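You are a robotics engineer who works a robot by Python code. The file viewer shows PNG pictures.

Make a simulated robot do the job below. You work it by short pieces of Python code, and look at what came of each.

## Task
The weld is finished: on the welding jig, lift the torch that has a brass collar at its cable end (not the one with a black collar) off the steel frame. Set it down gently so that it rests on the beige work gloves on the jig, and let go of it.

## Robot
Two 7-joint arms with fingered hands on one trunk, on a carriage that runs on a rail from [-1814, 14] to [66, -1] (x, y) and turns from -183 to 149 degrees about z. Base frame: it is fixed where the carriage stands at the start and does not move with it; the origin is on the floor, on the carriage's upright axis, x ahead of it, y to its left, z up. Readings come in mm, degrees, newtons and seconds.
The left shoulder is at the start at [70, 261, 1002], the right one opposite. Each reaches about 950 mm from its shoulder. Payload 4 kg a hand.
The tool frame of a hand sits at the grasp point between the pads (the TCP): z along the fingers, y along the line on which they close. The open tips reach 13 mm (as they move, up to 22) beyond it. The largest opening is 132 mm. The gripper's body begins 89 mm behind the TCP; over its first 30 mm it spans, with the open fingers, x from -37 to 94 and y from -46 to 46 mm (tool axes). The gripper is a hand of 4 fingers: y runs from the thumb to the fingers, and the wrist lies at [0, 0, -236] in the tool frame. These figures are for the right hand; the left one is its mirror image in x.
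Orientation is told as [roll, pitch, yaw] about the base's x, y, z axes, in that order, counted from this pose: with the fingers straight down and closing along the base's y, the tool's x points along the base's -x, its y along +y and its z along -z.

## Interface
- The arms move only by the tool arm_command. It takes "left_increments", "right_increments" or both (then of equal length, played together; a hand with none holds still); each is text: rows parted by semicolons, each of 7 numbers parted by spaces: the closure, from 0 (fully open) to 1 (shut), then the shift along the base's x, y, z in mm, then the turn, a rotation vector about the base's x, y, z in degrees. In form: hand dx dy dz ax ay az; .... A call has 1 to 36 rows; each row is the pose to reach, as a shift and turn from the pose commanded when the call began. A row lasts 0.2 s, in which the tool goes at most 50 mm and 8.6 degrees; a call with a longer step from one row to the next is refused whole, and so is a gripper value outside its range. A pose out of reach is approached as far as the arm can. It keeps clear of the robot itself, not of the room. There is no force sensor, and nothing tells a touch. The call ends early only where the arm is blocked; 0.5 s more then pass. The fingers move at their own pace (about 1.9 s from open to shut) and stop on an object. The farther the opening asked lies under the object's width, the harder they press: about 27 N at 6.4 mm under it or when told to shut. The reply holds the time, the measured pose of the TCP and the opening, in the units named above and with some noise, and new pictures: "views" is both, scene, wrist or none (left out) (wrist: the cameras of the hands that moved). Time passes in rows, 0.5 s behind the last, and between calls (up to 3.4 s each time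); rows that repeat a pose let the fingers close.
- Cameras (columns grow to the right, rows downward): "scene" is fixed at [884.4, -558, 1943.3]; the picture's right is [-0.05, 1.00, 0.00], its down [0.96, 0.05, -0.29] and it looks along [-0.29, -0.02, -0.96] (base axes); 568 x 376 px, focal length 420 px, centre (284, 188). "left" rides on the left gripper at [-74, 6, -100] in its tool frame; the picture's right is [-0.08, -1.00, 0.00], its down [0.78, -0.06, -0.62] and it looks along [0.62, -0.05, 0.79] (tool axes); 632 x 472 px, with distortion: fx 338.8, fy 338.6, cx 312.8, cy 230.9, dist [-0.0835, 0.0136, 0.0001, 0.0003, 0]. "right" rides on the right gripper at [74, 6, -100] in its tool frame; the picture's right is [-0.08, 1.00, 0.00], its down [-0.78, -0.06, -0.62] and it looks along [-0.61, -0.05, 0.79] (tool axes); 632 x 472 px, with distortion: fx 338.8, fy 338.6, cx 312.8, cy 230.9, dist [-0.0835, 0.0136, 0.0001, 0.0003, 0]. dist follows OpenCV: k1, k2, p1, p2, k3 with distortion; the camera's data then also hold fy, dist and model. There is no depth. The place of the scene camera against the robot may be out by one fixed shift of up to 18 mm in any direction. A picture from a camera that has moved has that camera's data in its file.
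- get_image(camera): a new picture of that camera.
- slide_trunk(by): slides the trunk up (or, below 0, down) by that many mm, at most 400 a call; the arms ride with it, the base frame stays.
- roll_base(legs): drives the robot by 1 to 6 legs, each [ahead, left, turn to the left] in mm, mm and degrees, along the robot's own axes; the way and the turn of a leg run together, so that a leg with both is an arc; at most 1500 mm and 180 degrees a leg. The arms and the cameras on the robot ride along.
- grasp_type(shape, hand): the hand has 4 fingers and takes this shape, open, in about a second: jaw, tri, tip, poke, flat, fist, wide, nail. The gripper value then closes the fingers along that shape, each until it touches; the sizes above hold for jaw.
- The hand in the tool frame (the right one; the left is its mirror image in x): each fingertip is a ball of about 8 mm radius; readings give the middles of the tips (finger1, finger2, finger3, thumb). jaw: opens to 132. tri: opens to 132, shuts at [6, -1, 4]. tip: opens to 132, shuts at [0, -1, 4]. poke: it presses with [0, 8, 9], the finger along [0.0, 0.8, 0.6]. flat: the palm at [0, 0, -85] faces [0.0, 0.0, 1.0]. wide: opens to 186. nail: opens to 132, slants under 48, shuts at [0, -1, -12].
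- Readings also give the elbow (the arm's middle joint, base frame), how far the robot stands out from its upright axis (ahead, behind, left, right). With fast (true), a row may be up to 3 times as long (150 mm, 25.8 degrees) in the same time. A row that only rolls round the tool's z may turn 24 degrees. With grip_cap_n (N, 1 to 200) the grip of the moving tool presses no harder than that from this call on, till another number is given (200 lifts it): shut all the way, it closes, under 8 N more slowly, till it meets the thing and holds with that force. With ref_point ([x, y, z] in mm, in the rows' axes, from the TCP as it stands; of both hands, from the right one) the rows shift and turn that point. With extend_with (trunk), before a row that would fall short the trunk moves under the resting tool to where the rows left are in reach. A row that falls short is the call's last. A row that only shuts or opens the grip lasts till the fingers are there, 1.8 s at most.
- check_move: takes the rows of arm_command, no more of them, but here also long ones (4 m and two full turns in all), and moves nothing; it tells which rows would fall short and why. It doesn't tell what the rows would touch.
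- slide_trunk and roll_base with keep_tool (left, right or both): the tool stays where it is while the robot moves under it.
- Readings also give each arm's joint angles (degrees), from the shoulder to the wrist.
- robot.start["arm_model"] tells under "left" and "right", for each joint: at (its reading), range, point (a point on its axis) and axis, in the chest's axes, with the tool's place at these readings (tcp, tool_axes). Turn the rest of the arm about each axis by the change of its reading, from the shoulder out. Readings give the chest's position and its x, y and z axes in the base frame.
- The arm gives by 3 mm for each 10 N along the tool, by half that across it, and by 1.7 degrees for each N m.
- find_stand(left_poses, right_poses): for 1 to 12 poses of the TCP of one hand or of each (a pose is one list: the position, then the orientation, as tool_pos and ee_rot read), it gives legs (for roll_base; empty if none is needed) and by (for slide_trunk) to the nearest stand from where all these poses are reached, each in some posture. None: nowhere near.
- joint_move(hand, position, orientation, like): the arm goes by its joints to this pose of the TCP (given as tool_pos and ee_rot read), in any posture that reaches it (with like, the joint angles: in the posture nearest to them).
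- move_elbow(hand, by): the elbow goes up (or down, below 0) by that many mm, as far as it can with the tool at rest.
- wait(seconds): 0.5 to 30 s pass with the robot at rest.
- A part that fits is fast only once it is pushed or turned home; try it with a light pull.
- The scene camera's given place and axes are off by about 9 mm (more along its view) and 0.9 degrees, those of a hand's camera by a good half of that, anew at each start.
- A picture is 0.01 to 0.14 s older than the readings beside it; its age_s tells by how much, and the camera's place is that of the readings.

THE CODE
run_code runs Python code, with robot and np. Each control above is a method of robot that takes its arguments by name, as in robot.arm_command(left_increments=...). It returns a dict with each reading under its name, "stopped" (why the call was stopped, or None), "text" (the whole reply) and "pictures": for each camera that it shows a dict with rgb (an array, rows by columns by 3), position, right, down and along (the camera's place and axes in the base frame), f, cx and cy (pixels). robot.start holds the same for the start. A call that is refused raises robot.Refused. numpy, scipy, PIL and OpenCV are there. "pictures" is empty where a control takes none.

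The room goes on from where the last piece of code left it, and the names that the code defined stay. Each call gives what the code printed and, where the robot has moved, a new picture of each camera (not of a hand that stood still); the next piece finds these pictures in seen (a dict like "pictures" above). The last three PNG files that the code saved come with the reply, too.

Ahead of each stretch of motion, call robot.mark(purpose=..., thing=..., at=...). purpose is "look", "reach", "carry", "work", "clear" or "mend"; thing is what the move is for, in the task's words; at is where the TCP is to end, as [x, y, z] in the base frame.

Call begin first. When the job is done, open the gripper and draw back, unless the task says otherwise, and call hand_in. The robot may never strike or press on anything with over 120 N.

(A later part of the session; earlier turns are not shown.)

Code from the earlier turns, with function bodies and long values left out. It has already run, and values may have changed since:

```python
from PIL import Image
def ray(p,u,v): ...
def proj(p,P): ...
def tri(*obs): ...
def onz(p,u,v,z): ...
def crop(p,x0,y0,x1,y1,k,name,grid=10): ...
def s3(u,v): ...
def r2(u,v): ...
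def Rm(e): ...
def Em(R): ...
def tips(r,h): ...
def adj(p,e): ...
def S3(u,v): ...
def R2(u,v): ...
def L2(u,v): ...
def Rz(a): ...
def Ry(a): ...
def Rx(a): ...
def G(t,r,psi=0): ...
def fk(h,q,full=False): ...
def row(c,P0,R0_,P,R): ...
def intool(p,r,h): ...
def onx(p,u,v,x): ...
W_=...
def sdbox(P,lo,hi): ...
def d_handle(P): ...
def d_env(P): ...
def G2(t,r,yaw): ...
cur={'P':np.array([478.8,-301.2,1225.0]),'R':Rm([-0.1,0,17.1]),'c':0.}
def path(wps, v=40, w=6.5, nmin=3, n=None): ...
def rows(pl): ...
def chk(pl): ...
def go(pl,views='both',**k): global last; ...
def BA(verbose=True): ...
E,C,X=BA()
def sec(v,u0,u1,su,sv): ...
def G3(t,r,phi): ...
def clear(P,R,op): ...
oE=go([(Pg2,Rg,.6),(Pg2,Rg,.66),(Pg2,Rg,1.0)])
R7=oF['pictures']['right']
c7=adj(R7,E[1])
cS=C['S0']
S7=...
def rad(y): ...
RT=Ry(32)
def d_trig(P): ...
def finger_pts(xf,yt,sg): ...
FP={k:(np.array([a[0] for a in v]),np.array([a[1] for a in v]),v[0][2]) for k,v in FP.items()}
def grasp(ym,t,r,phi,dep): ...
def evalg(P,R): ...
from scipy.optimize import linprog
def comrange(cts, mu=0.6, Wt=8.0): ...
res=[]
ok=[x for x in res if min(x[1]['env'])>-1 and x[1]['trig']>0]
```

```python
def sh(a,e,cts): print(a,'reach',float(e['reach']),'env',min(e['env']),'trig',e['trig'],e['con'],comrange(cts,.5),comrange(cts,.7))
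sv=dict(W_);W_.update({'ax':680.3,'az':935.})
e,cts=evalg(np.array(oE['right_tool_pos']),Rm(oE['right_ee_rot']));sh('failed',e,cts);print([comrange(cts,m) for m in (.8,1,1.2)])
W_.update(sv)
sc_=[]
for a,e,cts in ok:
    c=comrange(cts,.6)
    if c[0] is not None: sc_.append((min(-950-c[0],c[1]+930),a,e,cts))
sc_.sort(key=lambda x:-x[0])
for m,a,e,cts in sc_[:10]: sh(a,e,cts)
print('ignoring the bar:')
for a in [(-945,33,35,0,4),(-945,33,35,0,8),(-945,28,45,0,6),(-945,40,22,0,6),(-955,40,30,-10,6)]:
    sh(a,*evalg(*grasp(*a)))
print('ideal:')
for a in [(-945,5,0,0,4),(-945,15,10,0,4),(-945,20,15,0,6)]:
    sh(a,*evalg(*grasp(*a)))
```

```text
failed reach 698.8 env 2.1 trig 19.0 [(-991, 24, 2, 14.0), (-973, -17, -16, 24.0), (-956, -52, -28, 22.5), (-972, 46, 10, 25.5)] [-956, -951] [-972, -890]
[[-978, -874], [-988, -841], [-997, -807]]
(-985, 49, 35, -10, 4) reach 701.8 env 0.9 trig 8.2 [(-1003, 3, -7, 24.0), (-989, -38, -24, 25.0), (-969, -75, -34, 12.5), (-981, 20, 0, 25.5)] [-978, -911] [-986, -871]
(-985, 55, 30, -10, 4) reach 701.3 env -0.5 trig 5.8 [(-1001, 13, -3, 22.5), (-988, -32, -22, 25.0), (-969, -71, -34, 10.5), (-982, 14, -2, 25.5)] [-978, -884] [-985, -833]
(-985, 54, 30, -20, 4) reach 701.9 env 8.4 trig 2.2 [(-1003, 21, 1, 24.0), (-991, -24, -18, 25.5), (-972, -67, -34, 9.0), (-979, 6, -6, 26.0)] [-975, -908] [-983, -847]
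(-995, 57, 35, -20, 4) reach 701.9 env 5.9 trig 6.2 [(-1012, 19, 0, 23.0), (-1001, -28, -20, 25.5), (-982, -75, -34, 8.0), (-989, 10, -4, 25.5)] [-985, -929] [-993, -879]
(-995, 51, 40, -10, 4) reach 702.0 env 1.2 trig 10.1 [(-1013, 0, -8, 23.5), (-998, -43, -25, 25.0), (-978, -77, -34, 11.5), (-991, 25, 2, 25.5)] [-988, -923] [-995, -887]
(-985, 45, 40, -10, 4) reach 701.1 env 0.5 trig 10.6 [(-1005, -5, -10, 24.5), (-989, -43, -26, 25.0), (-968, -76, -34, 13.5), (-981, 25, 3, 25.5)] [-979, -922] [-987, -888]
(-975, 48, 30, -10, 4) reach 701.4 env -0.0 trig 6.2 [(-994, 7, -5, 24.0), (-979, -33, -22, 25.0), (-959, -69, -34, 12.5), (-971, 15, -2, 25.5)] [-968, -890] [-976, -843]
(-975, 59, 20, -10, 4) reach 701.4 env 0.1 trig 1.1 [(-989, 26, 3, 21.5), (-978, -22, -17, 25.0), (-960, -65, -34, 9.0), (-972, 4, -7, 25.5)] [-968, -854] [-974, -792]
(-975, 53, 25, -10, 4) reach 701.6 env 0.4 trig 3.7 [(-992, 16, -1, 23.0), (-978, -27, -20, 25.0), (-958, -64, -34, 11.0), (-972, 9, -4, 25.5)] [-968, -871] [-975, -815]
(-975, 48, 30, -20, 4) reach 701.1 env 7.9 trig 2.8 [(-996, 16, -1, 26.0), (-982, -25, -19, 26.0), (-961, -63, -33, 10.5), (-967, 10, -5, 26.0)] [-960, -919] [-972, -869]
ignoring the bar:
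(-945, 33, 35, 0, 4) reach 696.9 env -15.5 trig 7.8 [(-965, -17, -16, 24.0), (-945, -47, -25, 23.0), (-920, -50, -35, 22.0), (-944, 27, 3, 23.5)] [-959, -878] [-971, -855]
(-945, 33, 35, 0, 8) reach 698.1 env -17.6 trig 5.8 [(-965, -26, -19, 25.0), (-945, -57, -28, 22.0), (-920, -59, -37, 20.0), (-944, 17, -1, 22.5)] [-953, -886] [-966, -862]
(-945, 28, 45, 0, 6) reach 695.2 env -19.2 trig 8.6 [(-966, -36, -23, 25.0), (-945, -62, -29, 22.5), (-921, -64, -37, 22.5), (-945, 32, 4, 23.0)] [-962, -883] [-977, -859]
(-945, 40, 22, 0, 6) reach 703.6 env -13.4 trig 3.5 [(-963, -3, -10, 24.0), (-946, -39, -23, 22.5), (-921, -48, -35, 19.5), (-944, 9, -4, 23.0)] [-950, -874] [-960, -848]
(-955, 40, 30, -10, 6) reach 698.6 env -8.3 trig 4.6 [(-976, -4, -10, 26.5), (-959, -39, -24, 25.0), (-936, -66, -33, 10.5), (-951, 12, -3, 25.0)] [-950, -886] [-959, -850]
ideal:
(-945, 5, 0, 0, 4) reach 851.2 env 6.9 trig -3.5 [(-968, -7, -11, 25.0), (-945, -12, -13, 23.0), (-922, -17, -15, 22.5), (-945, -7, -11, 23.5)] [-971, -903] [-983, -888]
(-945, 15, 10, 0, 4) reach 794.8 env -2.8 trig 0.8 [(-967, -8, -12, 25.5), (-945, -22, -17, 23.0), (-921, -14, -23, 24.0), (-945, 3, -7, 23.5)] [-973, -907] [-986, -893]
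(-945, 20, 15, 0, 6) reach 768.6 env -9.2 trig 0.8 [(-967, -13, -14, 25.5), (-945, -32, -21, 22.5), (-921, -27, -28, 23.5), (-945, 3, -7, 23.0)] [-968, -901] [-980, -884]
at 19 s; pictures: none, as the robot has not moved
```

```python
FP={(xf,sg):[ (yt,)+finger_pts(xf,yt,sg) for yt in np.arange(37,7,-.5)] for xf,sg in [(23,1),(0,1),(-23,1),(0,-1)]}
FP={k:(np.array([a[0] for a in v]),np.array([a[1] for a in v]),v[0][2]) for k,v in FP.items()}
def bodygap(P,R):
    th=np.linspace(0,6.28,40);B=np.array([[40*np.sign(np.cos(a))*abs(np.cos(a))**.6,46*np.sign(np.sin(a))*abs(np.sin(a))**.6,z] for a in th for z in (-87,-100,-120)])@R.T+P
    return round(float(d_env(B).min())),round(float((np.hypot(B[:,0]-W_['ax'],B[:,2]-W_['az'])-np.select([B[:,1]<-898,B[:,1]<-868],[22,14],9)).min()))
out=[]
for ym in (-965,-970,-975,-980,-985,-990):
  for r in (30,35,40,45,50):
    for phi in (-10,-14,-18,-22):
        for t in np.arange(25,62,.5):
            P,R=grasp(ym,t,r,phi,7);Wr=P-236*R[:,2]
            if np.hypot(Wr[0]-63.3,Wr[1]+.6)-270.2<=701: break
        else: continue
        e,cts=evalg(P,R)
        if min(e['env'])>1 and e['trig']>2: out.append(((ym,float(t),r,phi,7),e,bodygap(P,R)))
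for a,e,b in out: print(a,'env',e['env'][2],e['env'][1],'trig',e['trig'],'body',b,[(c[0],c[1],c[3]) for c in e['con']])
```

```text
(-965, 39.5, 35, -22, 7) env 3.2 18.2 trig 2.6 body (38, 22) [(-991, -3, 30.5), (-973, -38, 25.5), (-951, -83, 7.5), (-952, 17, 26.5)]
(-965, 36.0, 40, -22, 7) env 1.7 14.4 trig 5.2 body (35, 27) [(-992, -12, 31.5), (-973, -44, 25.5), (-949, -74, 7.5), (-952, 24, 26.5)]
(-970, 42.0, 35, -18, 7) env 1.2 16.6 trig 3.3 body (34, 18) [(-994, -4, 29.0), (-976, -40, 25.0), (-953, -68, 9.0), (-960, 15, 25.5)]
(-970, 41.5, 35, -22, 7) env 4.9 18.1 trig 2.3 body (35, 19) [(-995, -1, 30.0), (-978, -37, 25.5), (-954, -66, 7.5), (-957, 16, 26.5)]
(-970, 38.0, 40, -22, 7) env 3.1 14.2 trig 5.0 body (33, 24) [(-997, -10, 31.0), (-978, -44, 25.5), (-954, -74, 8.5), (-957, 23, 26.5)]
(-975, 44.5, 35, -18, 7) env 2.2 16.4 trig 3.0 body (31, 14) [(-997, -2, 28.0), (-981, -40, 25.0), (-958, -71, 8.0), (-965, 15, 25.5)]
(-975, 40.5, 40, -18, 7) env 1.5 12.6 trig 5.6 body (30, 21) [(-999, -10, 29.0), (-981, -46, 25.0), (-958, -72, 9.0), (-965, 21, 25.5)]
(-975, 40.5, 40, -22, 7) env 3.1 14.0 trig 4.7 body (31, 20) [(-1000, -7, 30.5), (-983, -43, 25.5), (-959, -70, 8.0), (-962, 22, 26.5)]
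(-975, 37.0, 45, -22, 7) env 1.3 9.7 trig 7.3 body (28, 26) [(-1002, -16, 31.5), (-983, -49, 25.5), (-959, -78, 9.0), (-962, 28, 26.5)]
(-980, 47.0, 35, -18, 7) env 3.3 16.1 trig 2.8 body (28, 10) [(-1001, 1, 27.5), (-986, -39, 25.0), (-963, -72, 7.5), (-971, 14, 25.5)]
(-980, 43.0, 40, -18, 7) env 2.6 12.3 trig 5.4 body (27, 17) [(-1003, -8, 28.5), (-986, -45, 25.0), (-963, -74, 8.5), (-970, 20, 25.5)]
(-980, 43.0, 40, -22, 7) env 3.2 13.8 trig 4.1 body (28, 16) [(-1004, -5, 29.5), (-988, -42, 25.5), (-964, -72, 7.5), (-967, 20, 26.0)]
(-980, 39.5, 45, -18, 7) env 1.7 8.0 trig 7.9 body (25, 22) [(-1004, -16, 29.5), (-987, -51, 25.0), (-963, -76, 9.5), (-970, 26, 25.5)]
(-980, 39.5, 45, -22, 7) env 1.6 9.5 trig 7.0 body (25, 22) [(-1006, -13, 30.5), (-988, -48, 25.5), (-965, -80, 8.5), (-967, 27, 26.5)]
(-985, 50.0, 35, -18, 7) env 3.6 15.7 trig 2.5 body (24, 5) [(-1005, 3, 26.5), (-991, -38, 25.0), (-969, -74, 7.5), (-976, 13, 25.5)]
(-985, 45.5, 40, -18, 7) env 3.5 12.0 trig 5.1 body (25, 13) [(-1007, -6, 28.0), (-991, -44, 25.0), (-968, -77, 7.5), (-975, 19, 25.5)]
(-985, 45.5, 40, -22, 7) env 3.6 13.5 trig 3.9 body (25, 12) [(-1008, -2, 29.0), (-992, -41, 25.5), (-969, -73, 7.5), (-972, 19, 26.0)]
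(-985, 42.0, 45, -18, 7) env 2.7 7.8 trig 7.6 body (23, 18) [(-1009, -14, 29.0), (-991, -50, 25.0), (-968, -78, 9.0), (-975, 25, 25.5)]
(-985, 42.0, 45, -22, 7) env 2.2 9.2 trig 6.7 body (23, 18) [(-1010, -11, 30.0), (-993, -47, 25.5), (-969, -76, 7.5), (-972, 26, 26.5)]
(-985, 39.0, 50, -18, 7) env 1.4 3.9 trig 7.7 body (19, 23) [(-1010, -22, 29.5), (-992, -56, 25.0), (-968, -81, 9.5), (-975, 32, 25.5)]
(-990, 54.0, 35, -18, 7) env 2.5 15.1 trig 2.5 body (19, -1) [(-1008, 7, 25.5), (-995, -37, 25.0), (-975, -75, 7.5), (-983, 8, 25.0)]
(-990, 49.0, 40, -18, 7) env 3.1 11.5 trig 5.1 body (21, 7) [(-1011, -3, 27.0), (-996, -44, 25.0), (-974, -78, 7.5), (-981, 18, 25.5)]
(-990, 48.5, 40, -22, 7) env 4.2 13.1 trig 3.6 body (22, 7) [(-1012, 0, 28.0), (-997, -41, 25.0), (-975, -74, 7.5), (-978, 18, 26.0)]
(-990, 44.5, 45, -18, 7) env 3.4 7.6 trig 7.5 body (20, 14) [(-1012, -12, 28.0), (-996, -50, 25.0), (-973, -81, 8.0), (-980, 25, 25.5)]
(-990, 44.5, 45, -22, 7) env 2.8 8.9 trig 6.2 body (21, 14) [(-1014, -8, 29.0), (-997, -47, 25.5), (-974, -77, 7.5), (-977, 25, 26.0)]
(-990, 41.5, 50, -18, 7) env 2.1 4.0 trig 7.0 body (17, 13) [(-1014, -20, 29.0), (-996, -55, 25.0), (-973, -83, 9.0), (-980, 31, 25.5)]
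at 19 s; pictures: none, as the robot has not moved
```

```python
FP={(xf,sg):[ (yt,)+finger_pts(xf,yt,sg) for yt in np.arange(30.5,7,-.5)] for xf,sg in [(23,1),(0,1),(-23,1),(0,-1)]}
FP={k:(np.array([a[0] for a in v]),np.array([a[1] for a in v]),v[0][2]) for k,v in FP.items()}
out=[]
for ym in (-970,-975,-980,-985,-990):
  for r in (30,35,40,45):
    for phi in (0,-5,-10,-14):
        for t in np.arange(25,62,.5):
            P,R=grasp(ym,t,r,phi,7);Wr=P-236*R[:,2]
            if np.hypot(Wr[0]-63.3,Wr[1]+.6)-270.2<=702: break
        else: continue
        e,cts=evalg(P,R)
        if min(e['env'])>-1.5 and e['trig']>2: out.append(((ym,float(t),r,phi,7),e,bodygap(P,R)))
for a,e,b in out: print(a,'env',e['env'][2],e['env'][1],'trig',e['trig'],'body',b,[(c[0],c[1],c[3]) for c in e['con']])
P,R=grasp(-980,43,40,-10,7)
p,r=finger_pts(-23,30.5,1);Q=p@R.T+P
for i in range(0,31,3): print(p[i].round(),Q[i].round(),round(float(d_env(Q[i])-r[i]),1))
```

```text
(-970, 41.5, 35, -14, 7) env -0.9 18.2 trig 4.5 body (34, 20) [(-992, -8, 28.0), (-975, -43, 24.5), (-952, -70, 10.0), (-963, 15, 25.0)]
(-975, 44.0, 35, -14, 7) env -0.0 17.8 trig 4.3 body (31, 16) [(-996, -5, 27.0), (-980, -43, 24.5), (-957, -72, 9.5), (-968, 14, 25.0)]
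(-975, 40.0, 40, -14, 7) env -0.6 13.7 trig 6.8 body (30, 22) [(-998, -14, 28.0), (-980, -49, 24.5), (-957, -74, 10.5), (-968, 20, 25.0)]
(-975, 36.5, 45, -14, 7) env -1.3 9.6 trig 9.5 body (28, 28) [(-999, -22, 29.0), (-980, -54, 24.5), (-957, -75, 11.5), (-968, 26, 25.5)]
(-980, 46.5, 35, -14, 7) env 1.1 17.3 trig 4.1 body (28, 12) [(-1000, -3, 26.5), (-985, -42, 24.5), (-963, -75, 8.5), (-973, 14, 25.0)]
(-980, 42.5, 40, -14, 7) env 0.8 13.4 trig 6.6 body (27, 19) [(-1002, -12, 27.5), (-985, -48, 24.5), (-962, -76, 10.0), (-973, 20, 25.0)]
(-980, 39.0, 45, -14, 7) env 0.0 9.4 trig 9.0 body (25, 24) [(-1003, -20, 28.5), (-985, -54, 24.5), (-962, -77, 11.0), (-973, 26, 25.0)]
(-985, 49.5, 35, -10, 7) env -1.2 15.5 trig 5.3 body (24, 7) [(-1003, -4, 25.0), (-988, -45, 24.5), (-966, -75, 8.5), (-981, 13, 25.0)]
(-985, 49.5, 35, -14, 7) env 1.4 16.6 trig 3.8 body (24, 7) [(-1004, -1, 26.0), (-990, -42, 24.5), (-967, -72, 7.5), (-980, 10, 25.0)]
(-985, 45.0, 40, -10, 7) env -0.9 12.2 trig 7.7 body (25, 15) [(-1005, -13, 26.0), (-989, -50, 24.5), (-965, -76, 10.0), (-981, 19, 25.0)]
(-985, 45.0, 40, -14, 7) env 1.7 13.0 trig 6.4 body (25, 15) [(-1006, -10, 27.0), (-990, -48, 24.5), (-967, -78, 9.0), (-978, 19, 25.0)]
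(-985, 41.5, 45, -10, 7) env -1.4 9.0 trig 7.9 body (23, 20) [(-1006, -21, 26.5), (-989, -56, 24.5), (-966, -82, 11.5), (-981, 24, 25.0)]
(-985, 41.5, 45, -14, 7) env 1.1 9.3 trig 8.3 body (23, 20) [(-1007, -18, 28.0), (-990, -53, 24.5), (-967, -80, 10.0), (-978, 25, 25.0)]
(-990, 53.5, 35, -14, 7) env 0.5 15.9 trig 4.2 body (19, 0) [(-1008, 3, 25.0), (-994, -41, 24.5), (-972, -74, 7.5), (-986, 9, 25.0)]
(-990, 48.5, 40, -10, 7) env -0.9 12.0 trig 7.3 body (21, 9) [(-1009, -10, 25.5), (-993, -50, 24.5), (-971, -79, 9.0), (-986, 18, 25.0)]
(-990, 48.0, 40, -14, 7) env 1.9 12.7 trig 6.6 body (21, 10) [(-1010, -7, 26.5), (-995, -47, 24.5), (-971, -76, 8.0), (-984, 18, 25.0)]
(-990, 44.0, 45, -10, 7) env -0.5 9.1 trig 6.7 body (20, 15) [(-1010, -18, 26.0), (-994, -56, 24.5), (-972, -85, 10.5), (-986, 24, 25.0)]
(-990, 44.0, 45, -14, 7) env 1.9 9.3 trig 7.7 body (21, 16) [(-1011, -15, 27.0), (-995, -53, 24.5), (-972, -82, 9.5), (-983, 24, 25.0)]
[-23.  30.   5.] [ 685. -968.  900.] 21.5
[-23.  34.  -2.] [ 679. -964.  902.] 22.8
[-23.  38.  -8.] [ 673. -960.  903.] 24.0
[-23.  42. -15.] [ 666. -955.  905.] 20.6
[-23.  44. -24.] [ 660. -950.  908.] 14.7
[-23.  47. -33.] [ 654. -944.  912.] 8.3
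[-23.  49. -42.] [ 648. -938.  916.] 2.0
[-23.  49. -52.] [ 643. -932.  921.] -2.5
[-23.  47. -63.] [ 640. -924.  929.] 2.2
[-23.  44. -74.] [ 637. -916.  937.] 9.6
[-23.  41. -85.] [ 634. -908.  945.] 17.0
at 19 s; pictures: none, as the robot has not moved
```

```python
def clear(P,R,yt):
    out=[]
    for xf,sg in [(23,1),(0,1),(-23,1),(0,-1)]:
        p,r=finger_pts(xf,yt,sg);Q=p@R.T+P
        out.append((round((d_env(Q)-r).min()),round((d_handle(Q)-r).min()),round((d_trig(Q)-r).min())))
    return out
cur['P']=cur['P']+np.array([-1.0,-0.8,0.2])
Pg,Rg=grasp(-984,44.5,40,-14,7)
print(Pg,Em(Rg),evalg(Pg,Rg)[0],bodygap(Pg,Rg))
nrm=np.cross([0,1.,0],Rg[:,1]);nrm/=np.linalg.norm(nrm);nrm*=np.sign(nrm[2]);print(nrm)
Ppre=Pg+38*nrm+[0,6,0]
plG=path([(Ppre,Rg,.635)],n=4)
for (P,R,c),yt in zip(plG,[12,20,28,31]): print(P.round(),clear(P,R,yt))
for f in np.linspace(0,1,6): print(f,clear(Ppre+(Pg-Ppre)*f,Rg,31))
chk(path([(Ppre,Rg,.635),(Pg,Rg,.635)]))
```

```text
[ 701.03781823 -980.98609016  933.29260286] [-42.10611352  42.56941968  70.0044316 ] {'reach': np.float64(701.7), 'env': [23.7, 13.1, 1.5, 48.2], 'trig': 6.4, 'con': [(-1005, -10, -13, 27.0), (-989, -48, -27, 24.5), (-966, -78, -35, 9.0), (-977, 19, -1, 25.0)]} (25, 15)
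[-0.501319    0.          0.86526254]
[ 676. -966.  968.] [(56, 27, 69), (46, 13, 51), (29, 0, 31), (63, 11, 45)]
[ 678. -970.  967.] [(52, 28, 71), (40, 14, 55), (27, 4, 35), (67, 13, 45)]
[ 681. -973.  967.] [(47, 29, 73), (35, 17, 58), (24, 9, 41), (71, 17, 45)]
[ 682. -975.  966.] [(46, 29, 74), (32, 17, 59), (21, 10, 44), (72, 18, 44)]
0.0 [(46, 29, 74), (32, 17, 59), (21, 10, 44), (72, 18, 44)]
0.2 [(40, 22, 67), (28, 12, 53), (17, 8, 41), (67, 13, 37)]
0.4 [(35, 16, 61), (24, 8, 47), (14, 8, 38), (63, 9, 30)]
0.6000000000000001 [(31, 11, 56), (20, 6, 41), (10, 9, 34), (58, 6, 23)]
0.8 [(27, 7, 50), (17, 5, 37), (6, 11, 32), (54, 5, 16)]
1.0 [(23, 3, 46), (13, 6, 33), (1, 15, 31), (49, 5, 10)]
5 every row is in reach
right fingertips at the last pose, as now bent (base frame): [[695.0, -1000.0, 944.0], [694.0, -986.0, 924.0], [701.0, -969.0, 910.0], [717.0, -979.0, 940.0]]
at 21 s; pictures: scene
```

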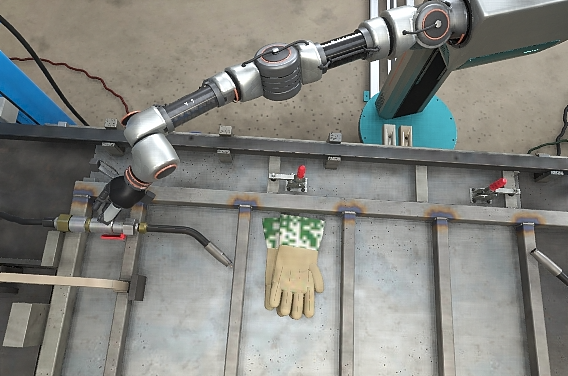

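```python
robot.mark(purpose="mend",thing="torch with the brass collar",at=[701,-981,933])
plG=[(P,R,.635) for P,R,c in path([(Ppre,Rg,.635)],n=5)]
oG=go(plG)
R8=oG['pictures']['right']
Image.fromarray(R8['rgb']).resize((632*2,472*2),Image.LANCZOS).save('a.png')
```

```text
stopped None
time_s 22.3
right_tool_pos [682.8, -974.8, 966.0]
right_ee_rot [-42.2, 42.4, 69.8]
right_gripper_width 47.4
right_fingertips [[22.4, 31.9, 5.0], [0.2, 31.1, 5.1], [-22.8, 31.5, 5.4], [0.4, -33.0, 3.1]]
right_joint angles [40.3, 92.5, -47.0, 25.6, -95.1, 32.8, -39.5]
right_elbow [333.1, -581.7, 1108.1]
chest position [62.9, -0.9, 1101.6]
cmd [ 682.  -975.   966.2] [-42.1  42.6  70. ]
at 22 s; pictures: scene, right, a.png
```

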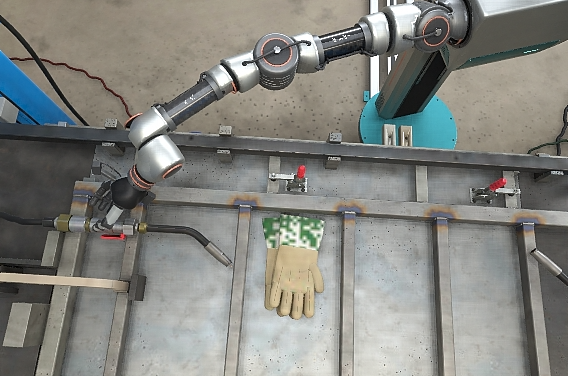

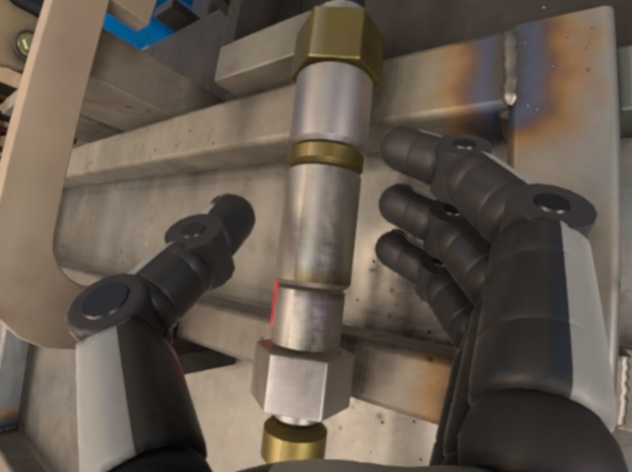

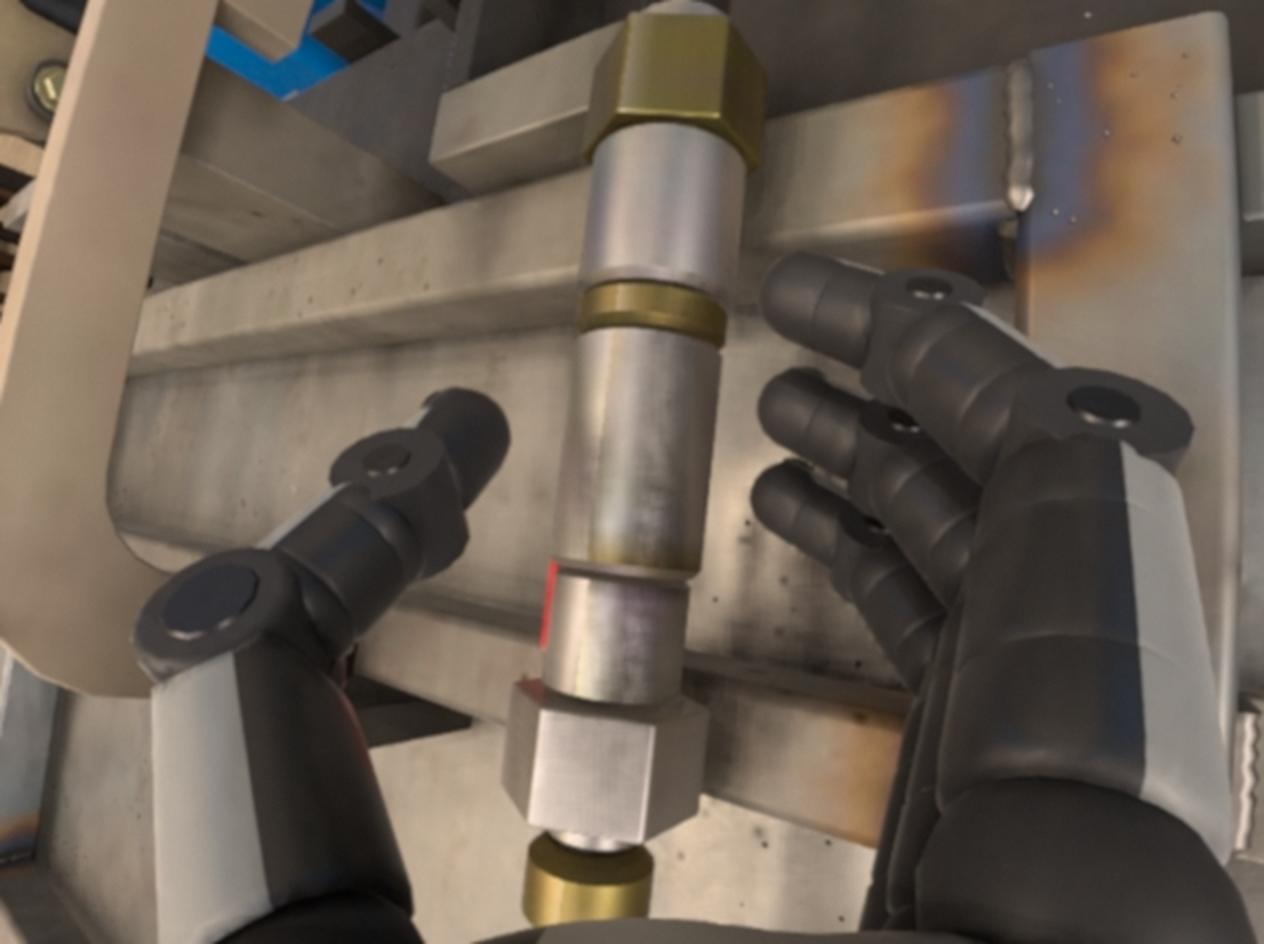

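```python
c8=adj(R8,E[1]);c3=c8
for n,v,u0,u1 in [('rear',110,293,370.5),('mid',210,283.5,358),('mid2',270,278.5,350.5),('front',320,272.5,342.5)]:
    print(n,sec(v,u0,u1,0,0))
print(tri((c8,265.5,410.5),(c7,283.5,381),(cS,132.7,224.3)),tri((c8,320.5,419.5),(c7,336.5,380.5),(cS,134.2,218.5)))
print(onz(c8,400,350,915),onz(c8,400,408,915))
plH=path([(Pg,Rg,.635)],n=5)
oH=go(plH)
R9=oH['pictures']['right']
Image.fromarray(R9['rgb']).resize((632*2,472*2),Image.LANCZOS).save('a.png')
print(tips(oH,'right').round(1))
```

```text
rear [(array([  701.1, -1039.2,   934.5]), np.float64(19.7)), (array([  699.5, -1037.7,   937. ]), np.float64(19.3))]
mid [(array([ 701.2, -986.8,  934.5]), np.float64(18.1)), (array([ 699.5, -986.3,  937. ]), np.float64(17.8))]
mid2 [(array([ 701. , -957.5,  934.5]), np.float64(17.1)), (array([ 699.3, -957.5,  937. ]), np.float64(16.8))]
front [(array([ 701.8, -933.6,  934.5]), np.float64(16.5)), (array([ 700.1, -934.1,  937. ]), np.float64(16.2))]
(array([ 699.2, -898.2,  960.2]), [1.1, 0.8, 1.8]) (array([ 680.8, -898.5,  948.9]), [0.2, 1.0, 1.1])
[ 662.5 -925.4  915. ] [ 659.9 -899.9  915. ]
stopped None
time_s 23.7
right_tool_pos [702.5, -980.8, 932.6]
right_ee_rot [-42.2, 42.4, 69.8]
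right_gripper_width 47.4
right_fingertips [[22.4, 31.9, 5.0], [0.2, 31.1, 5.1], [-22.8, 31.5, 5.4], [0.4, -33.0, 3.1]]
right_joint angles [56.2, 81.6, -38.5, 9.4, -108.1, 31.5, -54.2]
right_elbow [385.2, -557.7, 1080.5]
chest position [62.9, -1.0, 1101.6]
cmd [ 701.  -981.   933.3] [-42.1  42.6  70. ]
[[  671.9 -1005.2   929.1]
 [  678.3  -989.8   914.5]
 [  684.   -974.1   898.6]
 [  731.9  -977.7   947.5]]
at 24 s; pictures: scene, right, a.png
```

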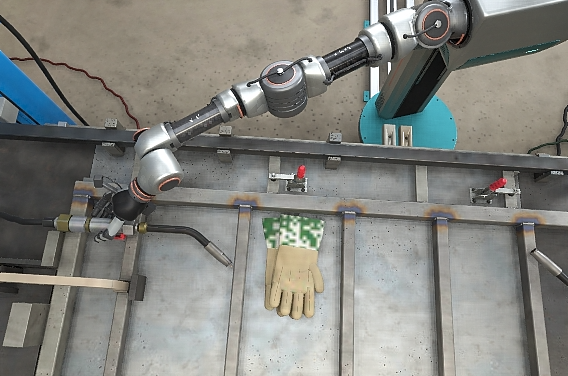

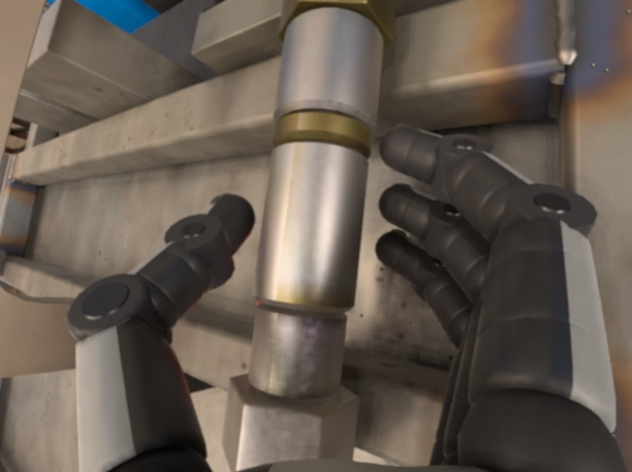

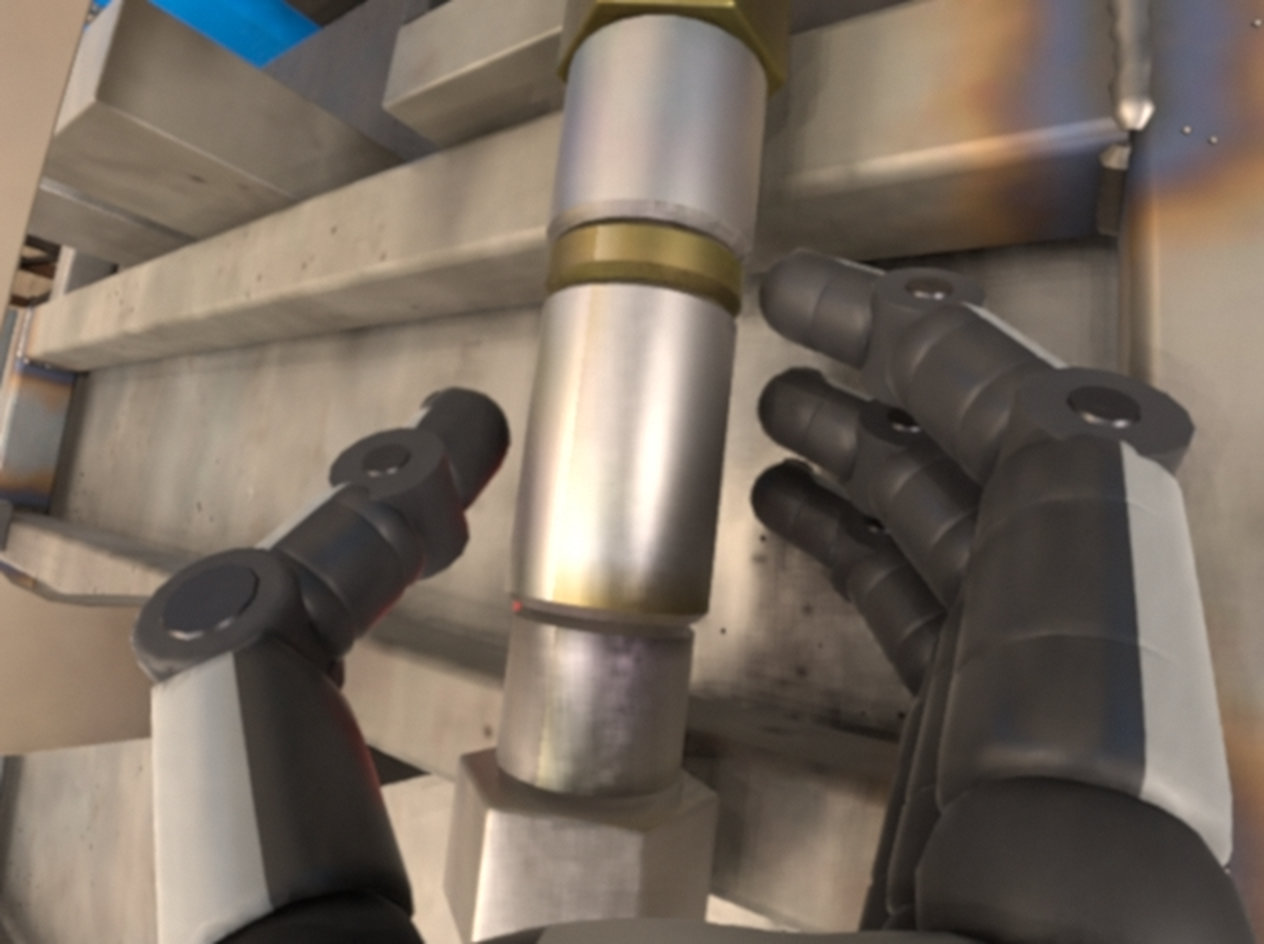

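```python
oI=go([(Pg,Rg,1.0)])
R10=oI['pictures']['right']
Image.fromarray(R10['rgb']).resize((632*2,472*2),Image.LANCZOS).save('a.png')
crop(oI['pictures']['scene'],0,150,260,300,6,'b.png')
print(tips(oI,'right').round(1))
```

```text
stopped None
time_s 25.0
right_tool_pos [702.9, -981.1, 932.7]
right_ee_rot [-42.2, 42.4, 69.8]
right_gripper_width 30.6
right_fingertips [[23.1, 27.3, 4.6], [0.3, 24.4, 4.6], [-23.1, 16.4, 5.0], [0.2, -25.5, 3.9]]
right_joint angles [57.6, 81.2, -38.5, 8.6, -108.8, 31.4, -54.9]
right_elbow [386.0, -556.3, 1081.3]
chest position [62.8, -1.0, 1101.6]
cmd [ 701.  -981.   933.3] [-42.1  42.6  70. ]
[[  675.9 -1005.    932.2]
 [  684.1  -988.7   918.3]
 [  697.1  -971.4   906.3]
 [  726.4  -979.7   943.4]]
at 25 s; pictures: scene, right, a.png, b.png
```

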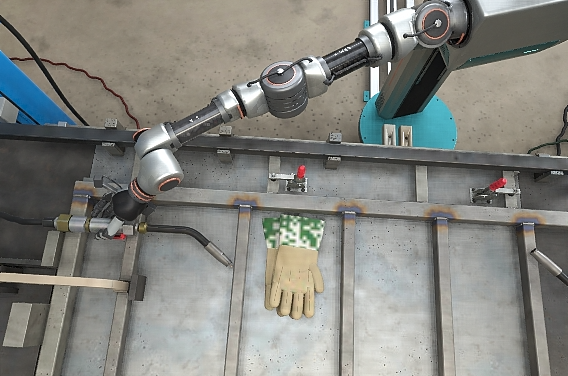

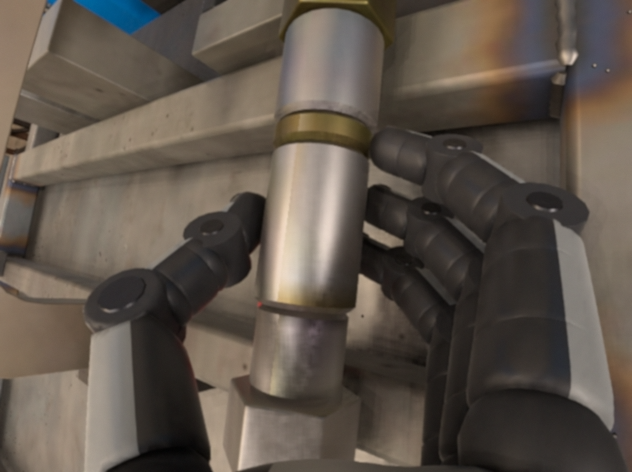

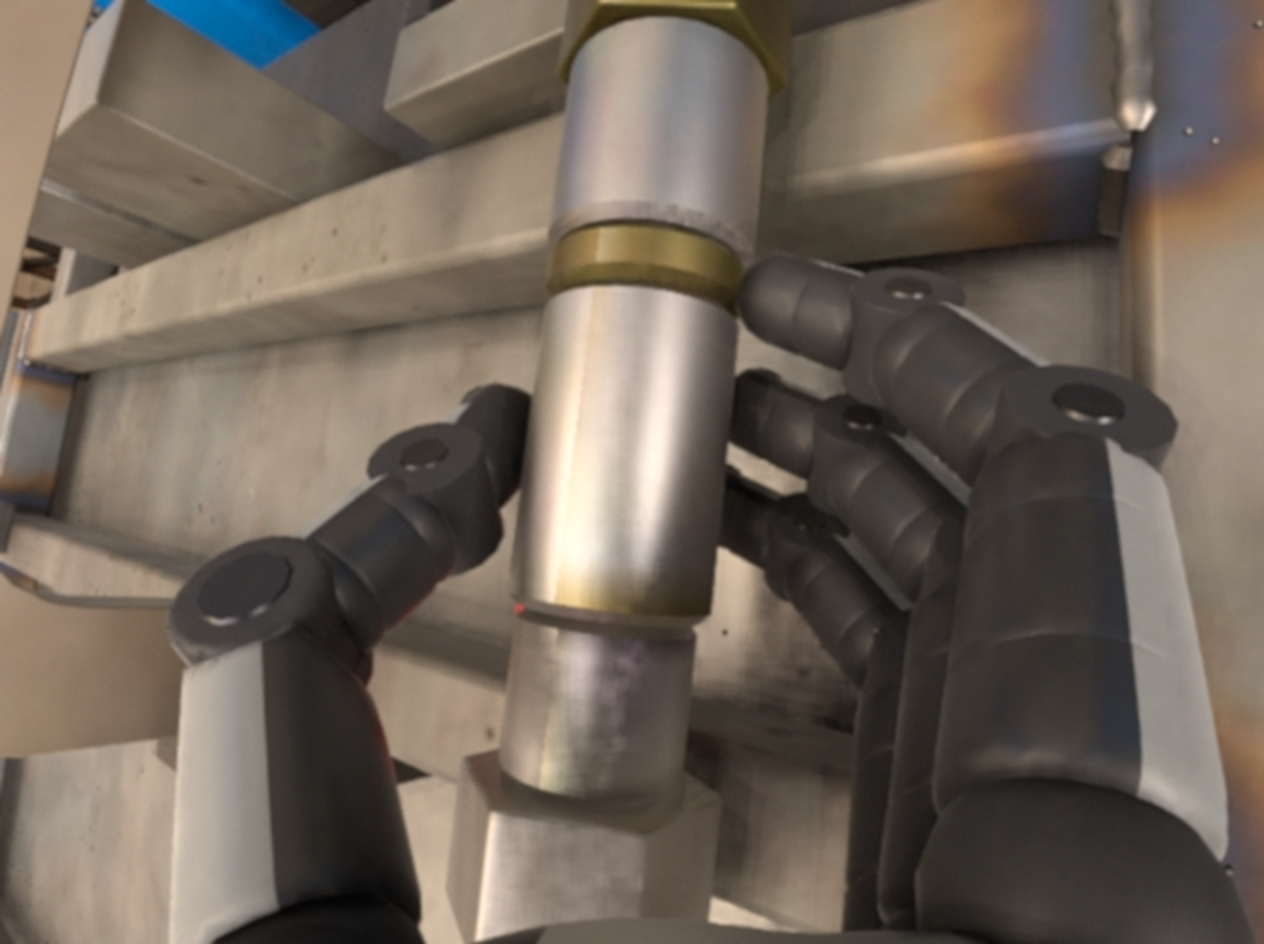

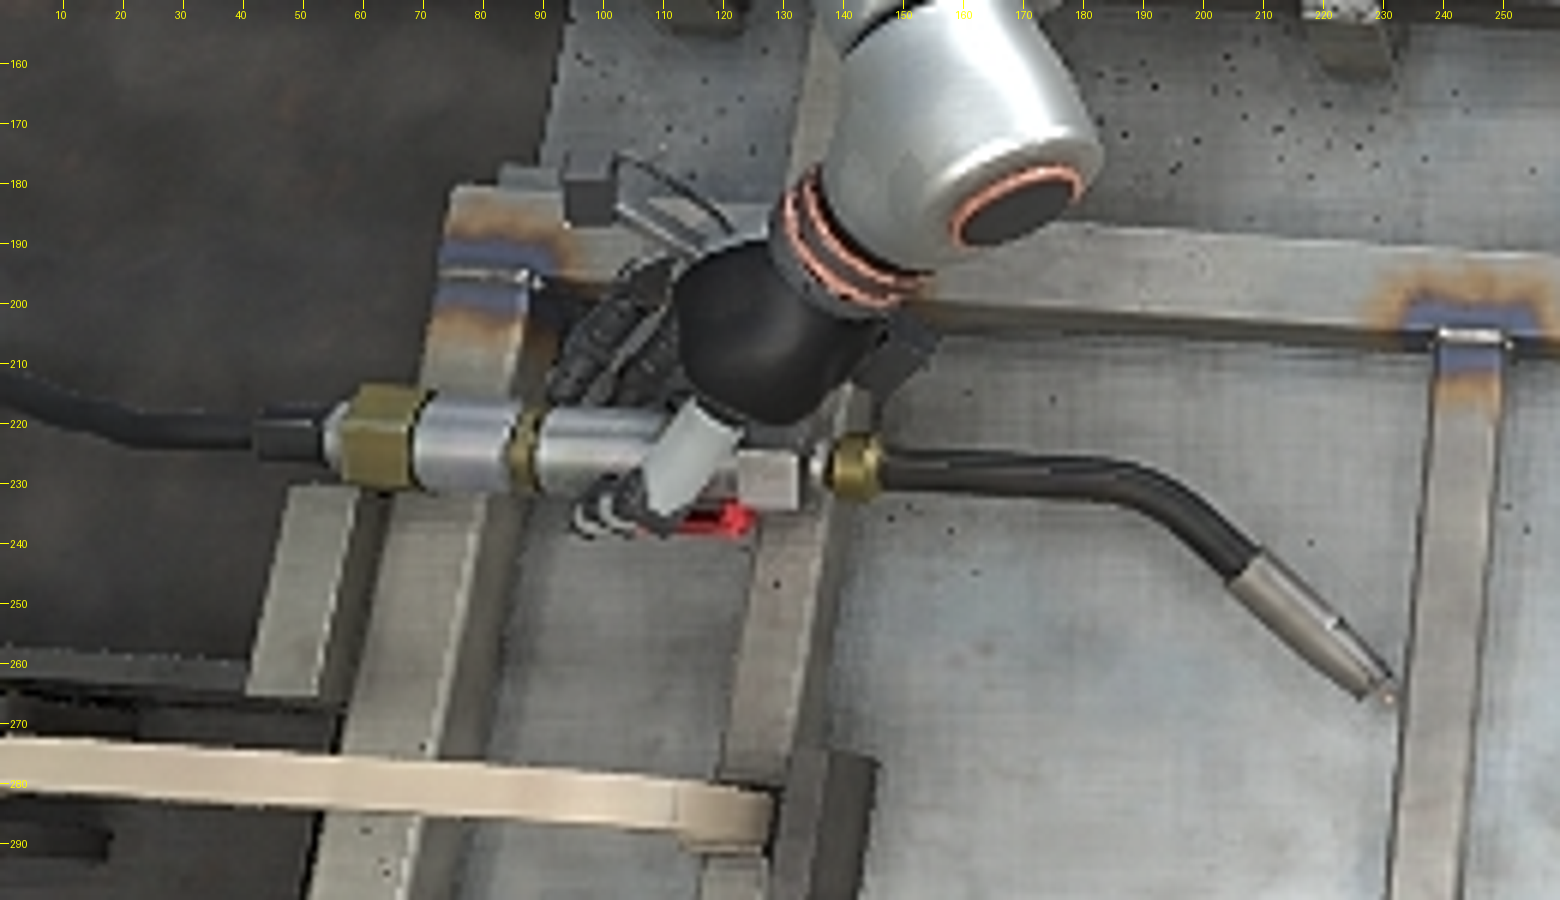

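```python
robot.mark(purpose="carry",thing="torch with the brass collar",at=[800,-508,922])
P1=Pg+[-2,2,16]
oJ=go(path([(P1,Rg,1.0)],n=4))
R11=oJ['pictures']['right']
Image.fromarray(R11['rgb']).resize((632*2,472*2),Image.LANCZOS).save('a.png')
crop(oJ['pictures']['scene'],0,150,260,300,6,'b.png')
print(tips(oJ,'right').round(1))
```

```text
stopped None
time_s 26.4
right_tool_pos [701.5, -981.0, 943.7]
right_ee_rot [-42.0, 42.5, 69.7]
right_gripper_width 25.7
right_fingertips [[22.7, 26.7, 4.5], [-0.3, 25.0, 5.4], [-23.3, 7.5, 4.6], [-0.3, -20.3, 2.8]]
right_joint angles [53.6, 84.2, -39.8, 14.4, -108.4, 33.3, -48.9]
right_elbow [371.4, -562.5, 1086.8]
chest position [64.1, -1.3, 1100.9]
cmd [ 699.  -979.   949.3] [-42.1  42.6  70. ]
[[  674.9 -1004.3   943.4]
 [  682.7  -988.7   928.2]
 [  703.1  -969.4   921.7]
 [  720.2  -979.4   952. ]]
at 26 s; pictures: scene, right, a.png, b.png
```

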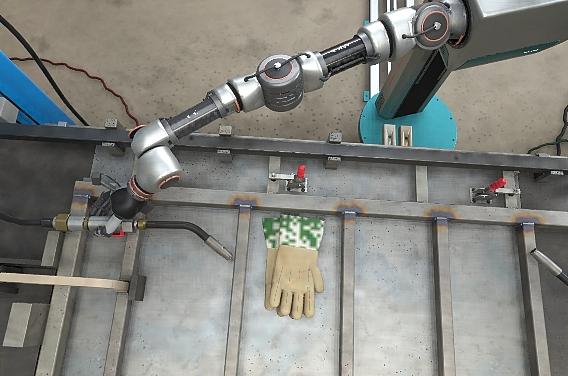

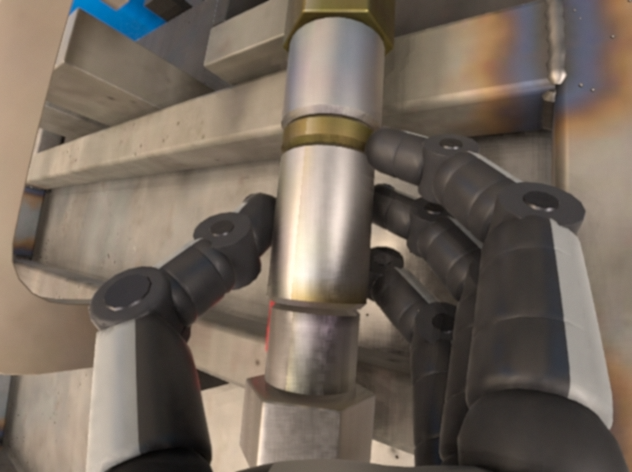

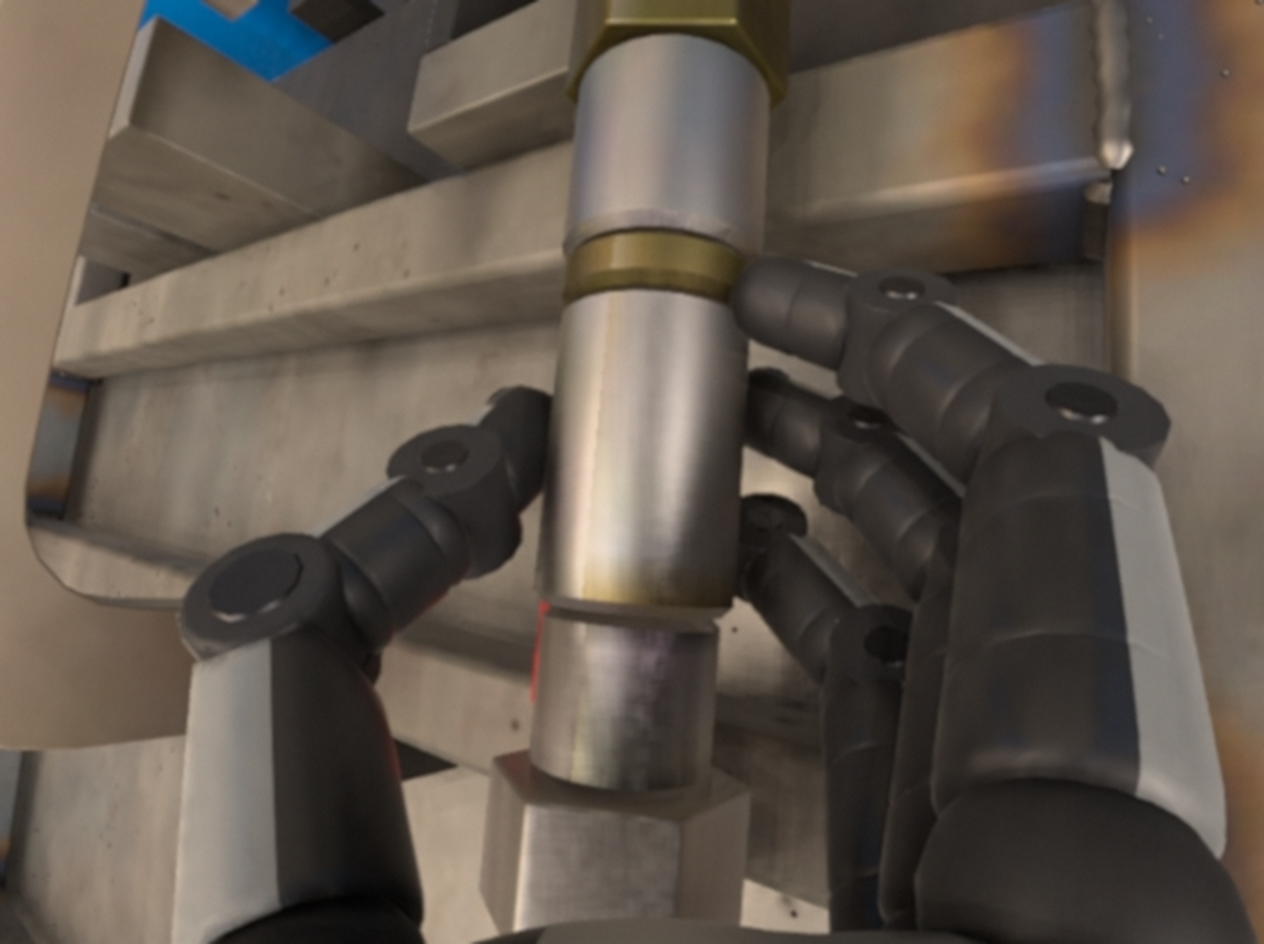

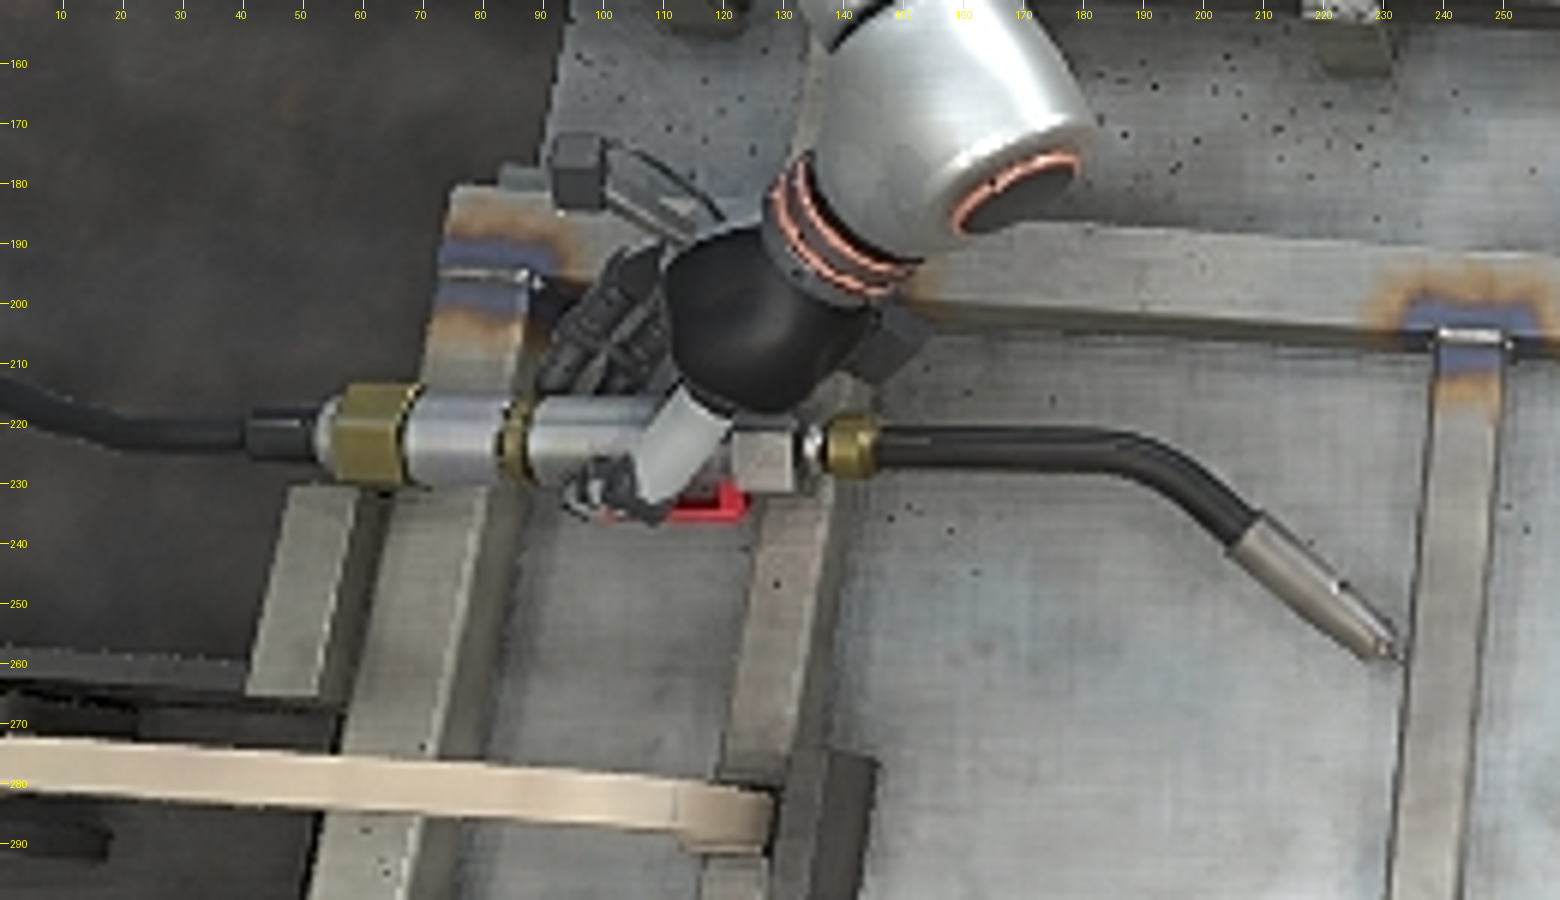

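```python
g=robot.get_image(camera='right');print(g['text'][:900])
R12=g['pictures']['right']
a=R11['rgb'].astype(float);b=R12['rgb'].astype(float)
Image.fromarray(np.concatenate([R11['rgb'][:,180:500],R12['rgb'][:,180:500],np.clip(np.abs(a-b)*4,0,255).astype(np.uint8)[:,180:500]],1)).resize((1920,944),Image.LANCZOS).save('a.png')
```

```text
taken
at 26 s; pictures: a.png
```

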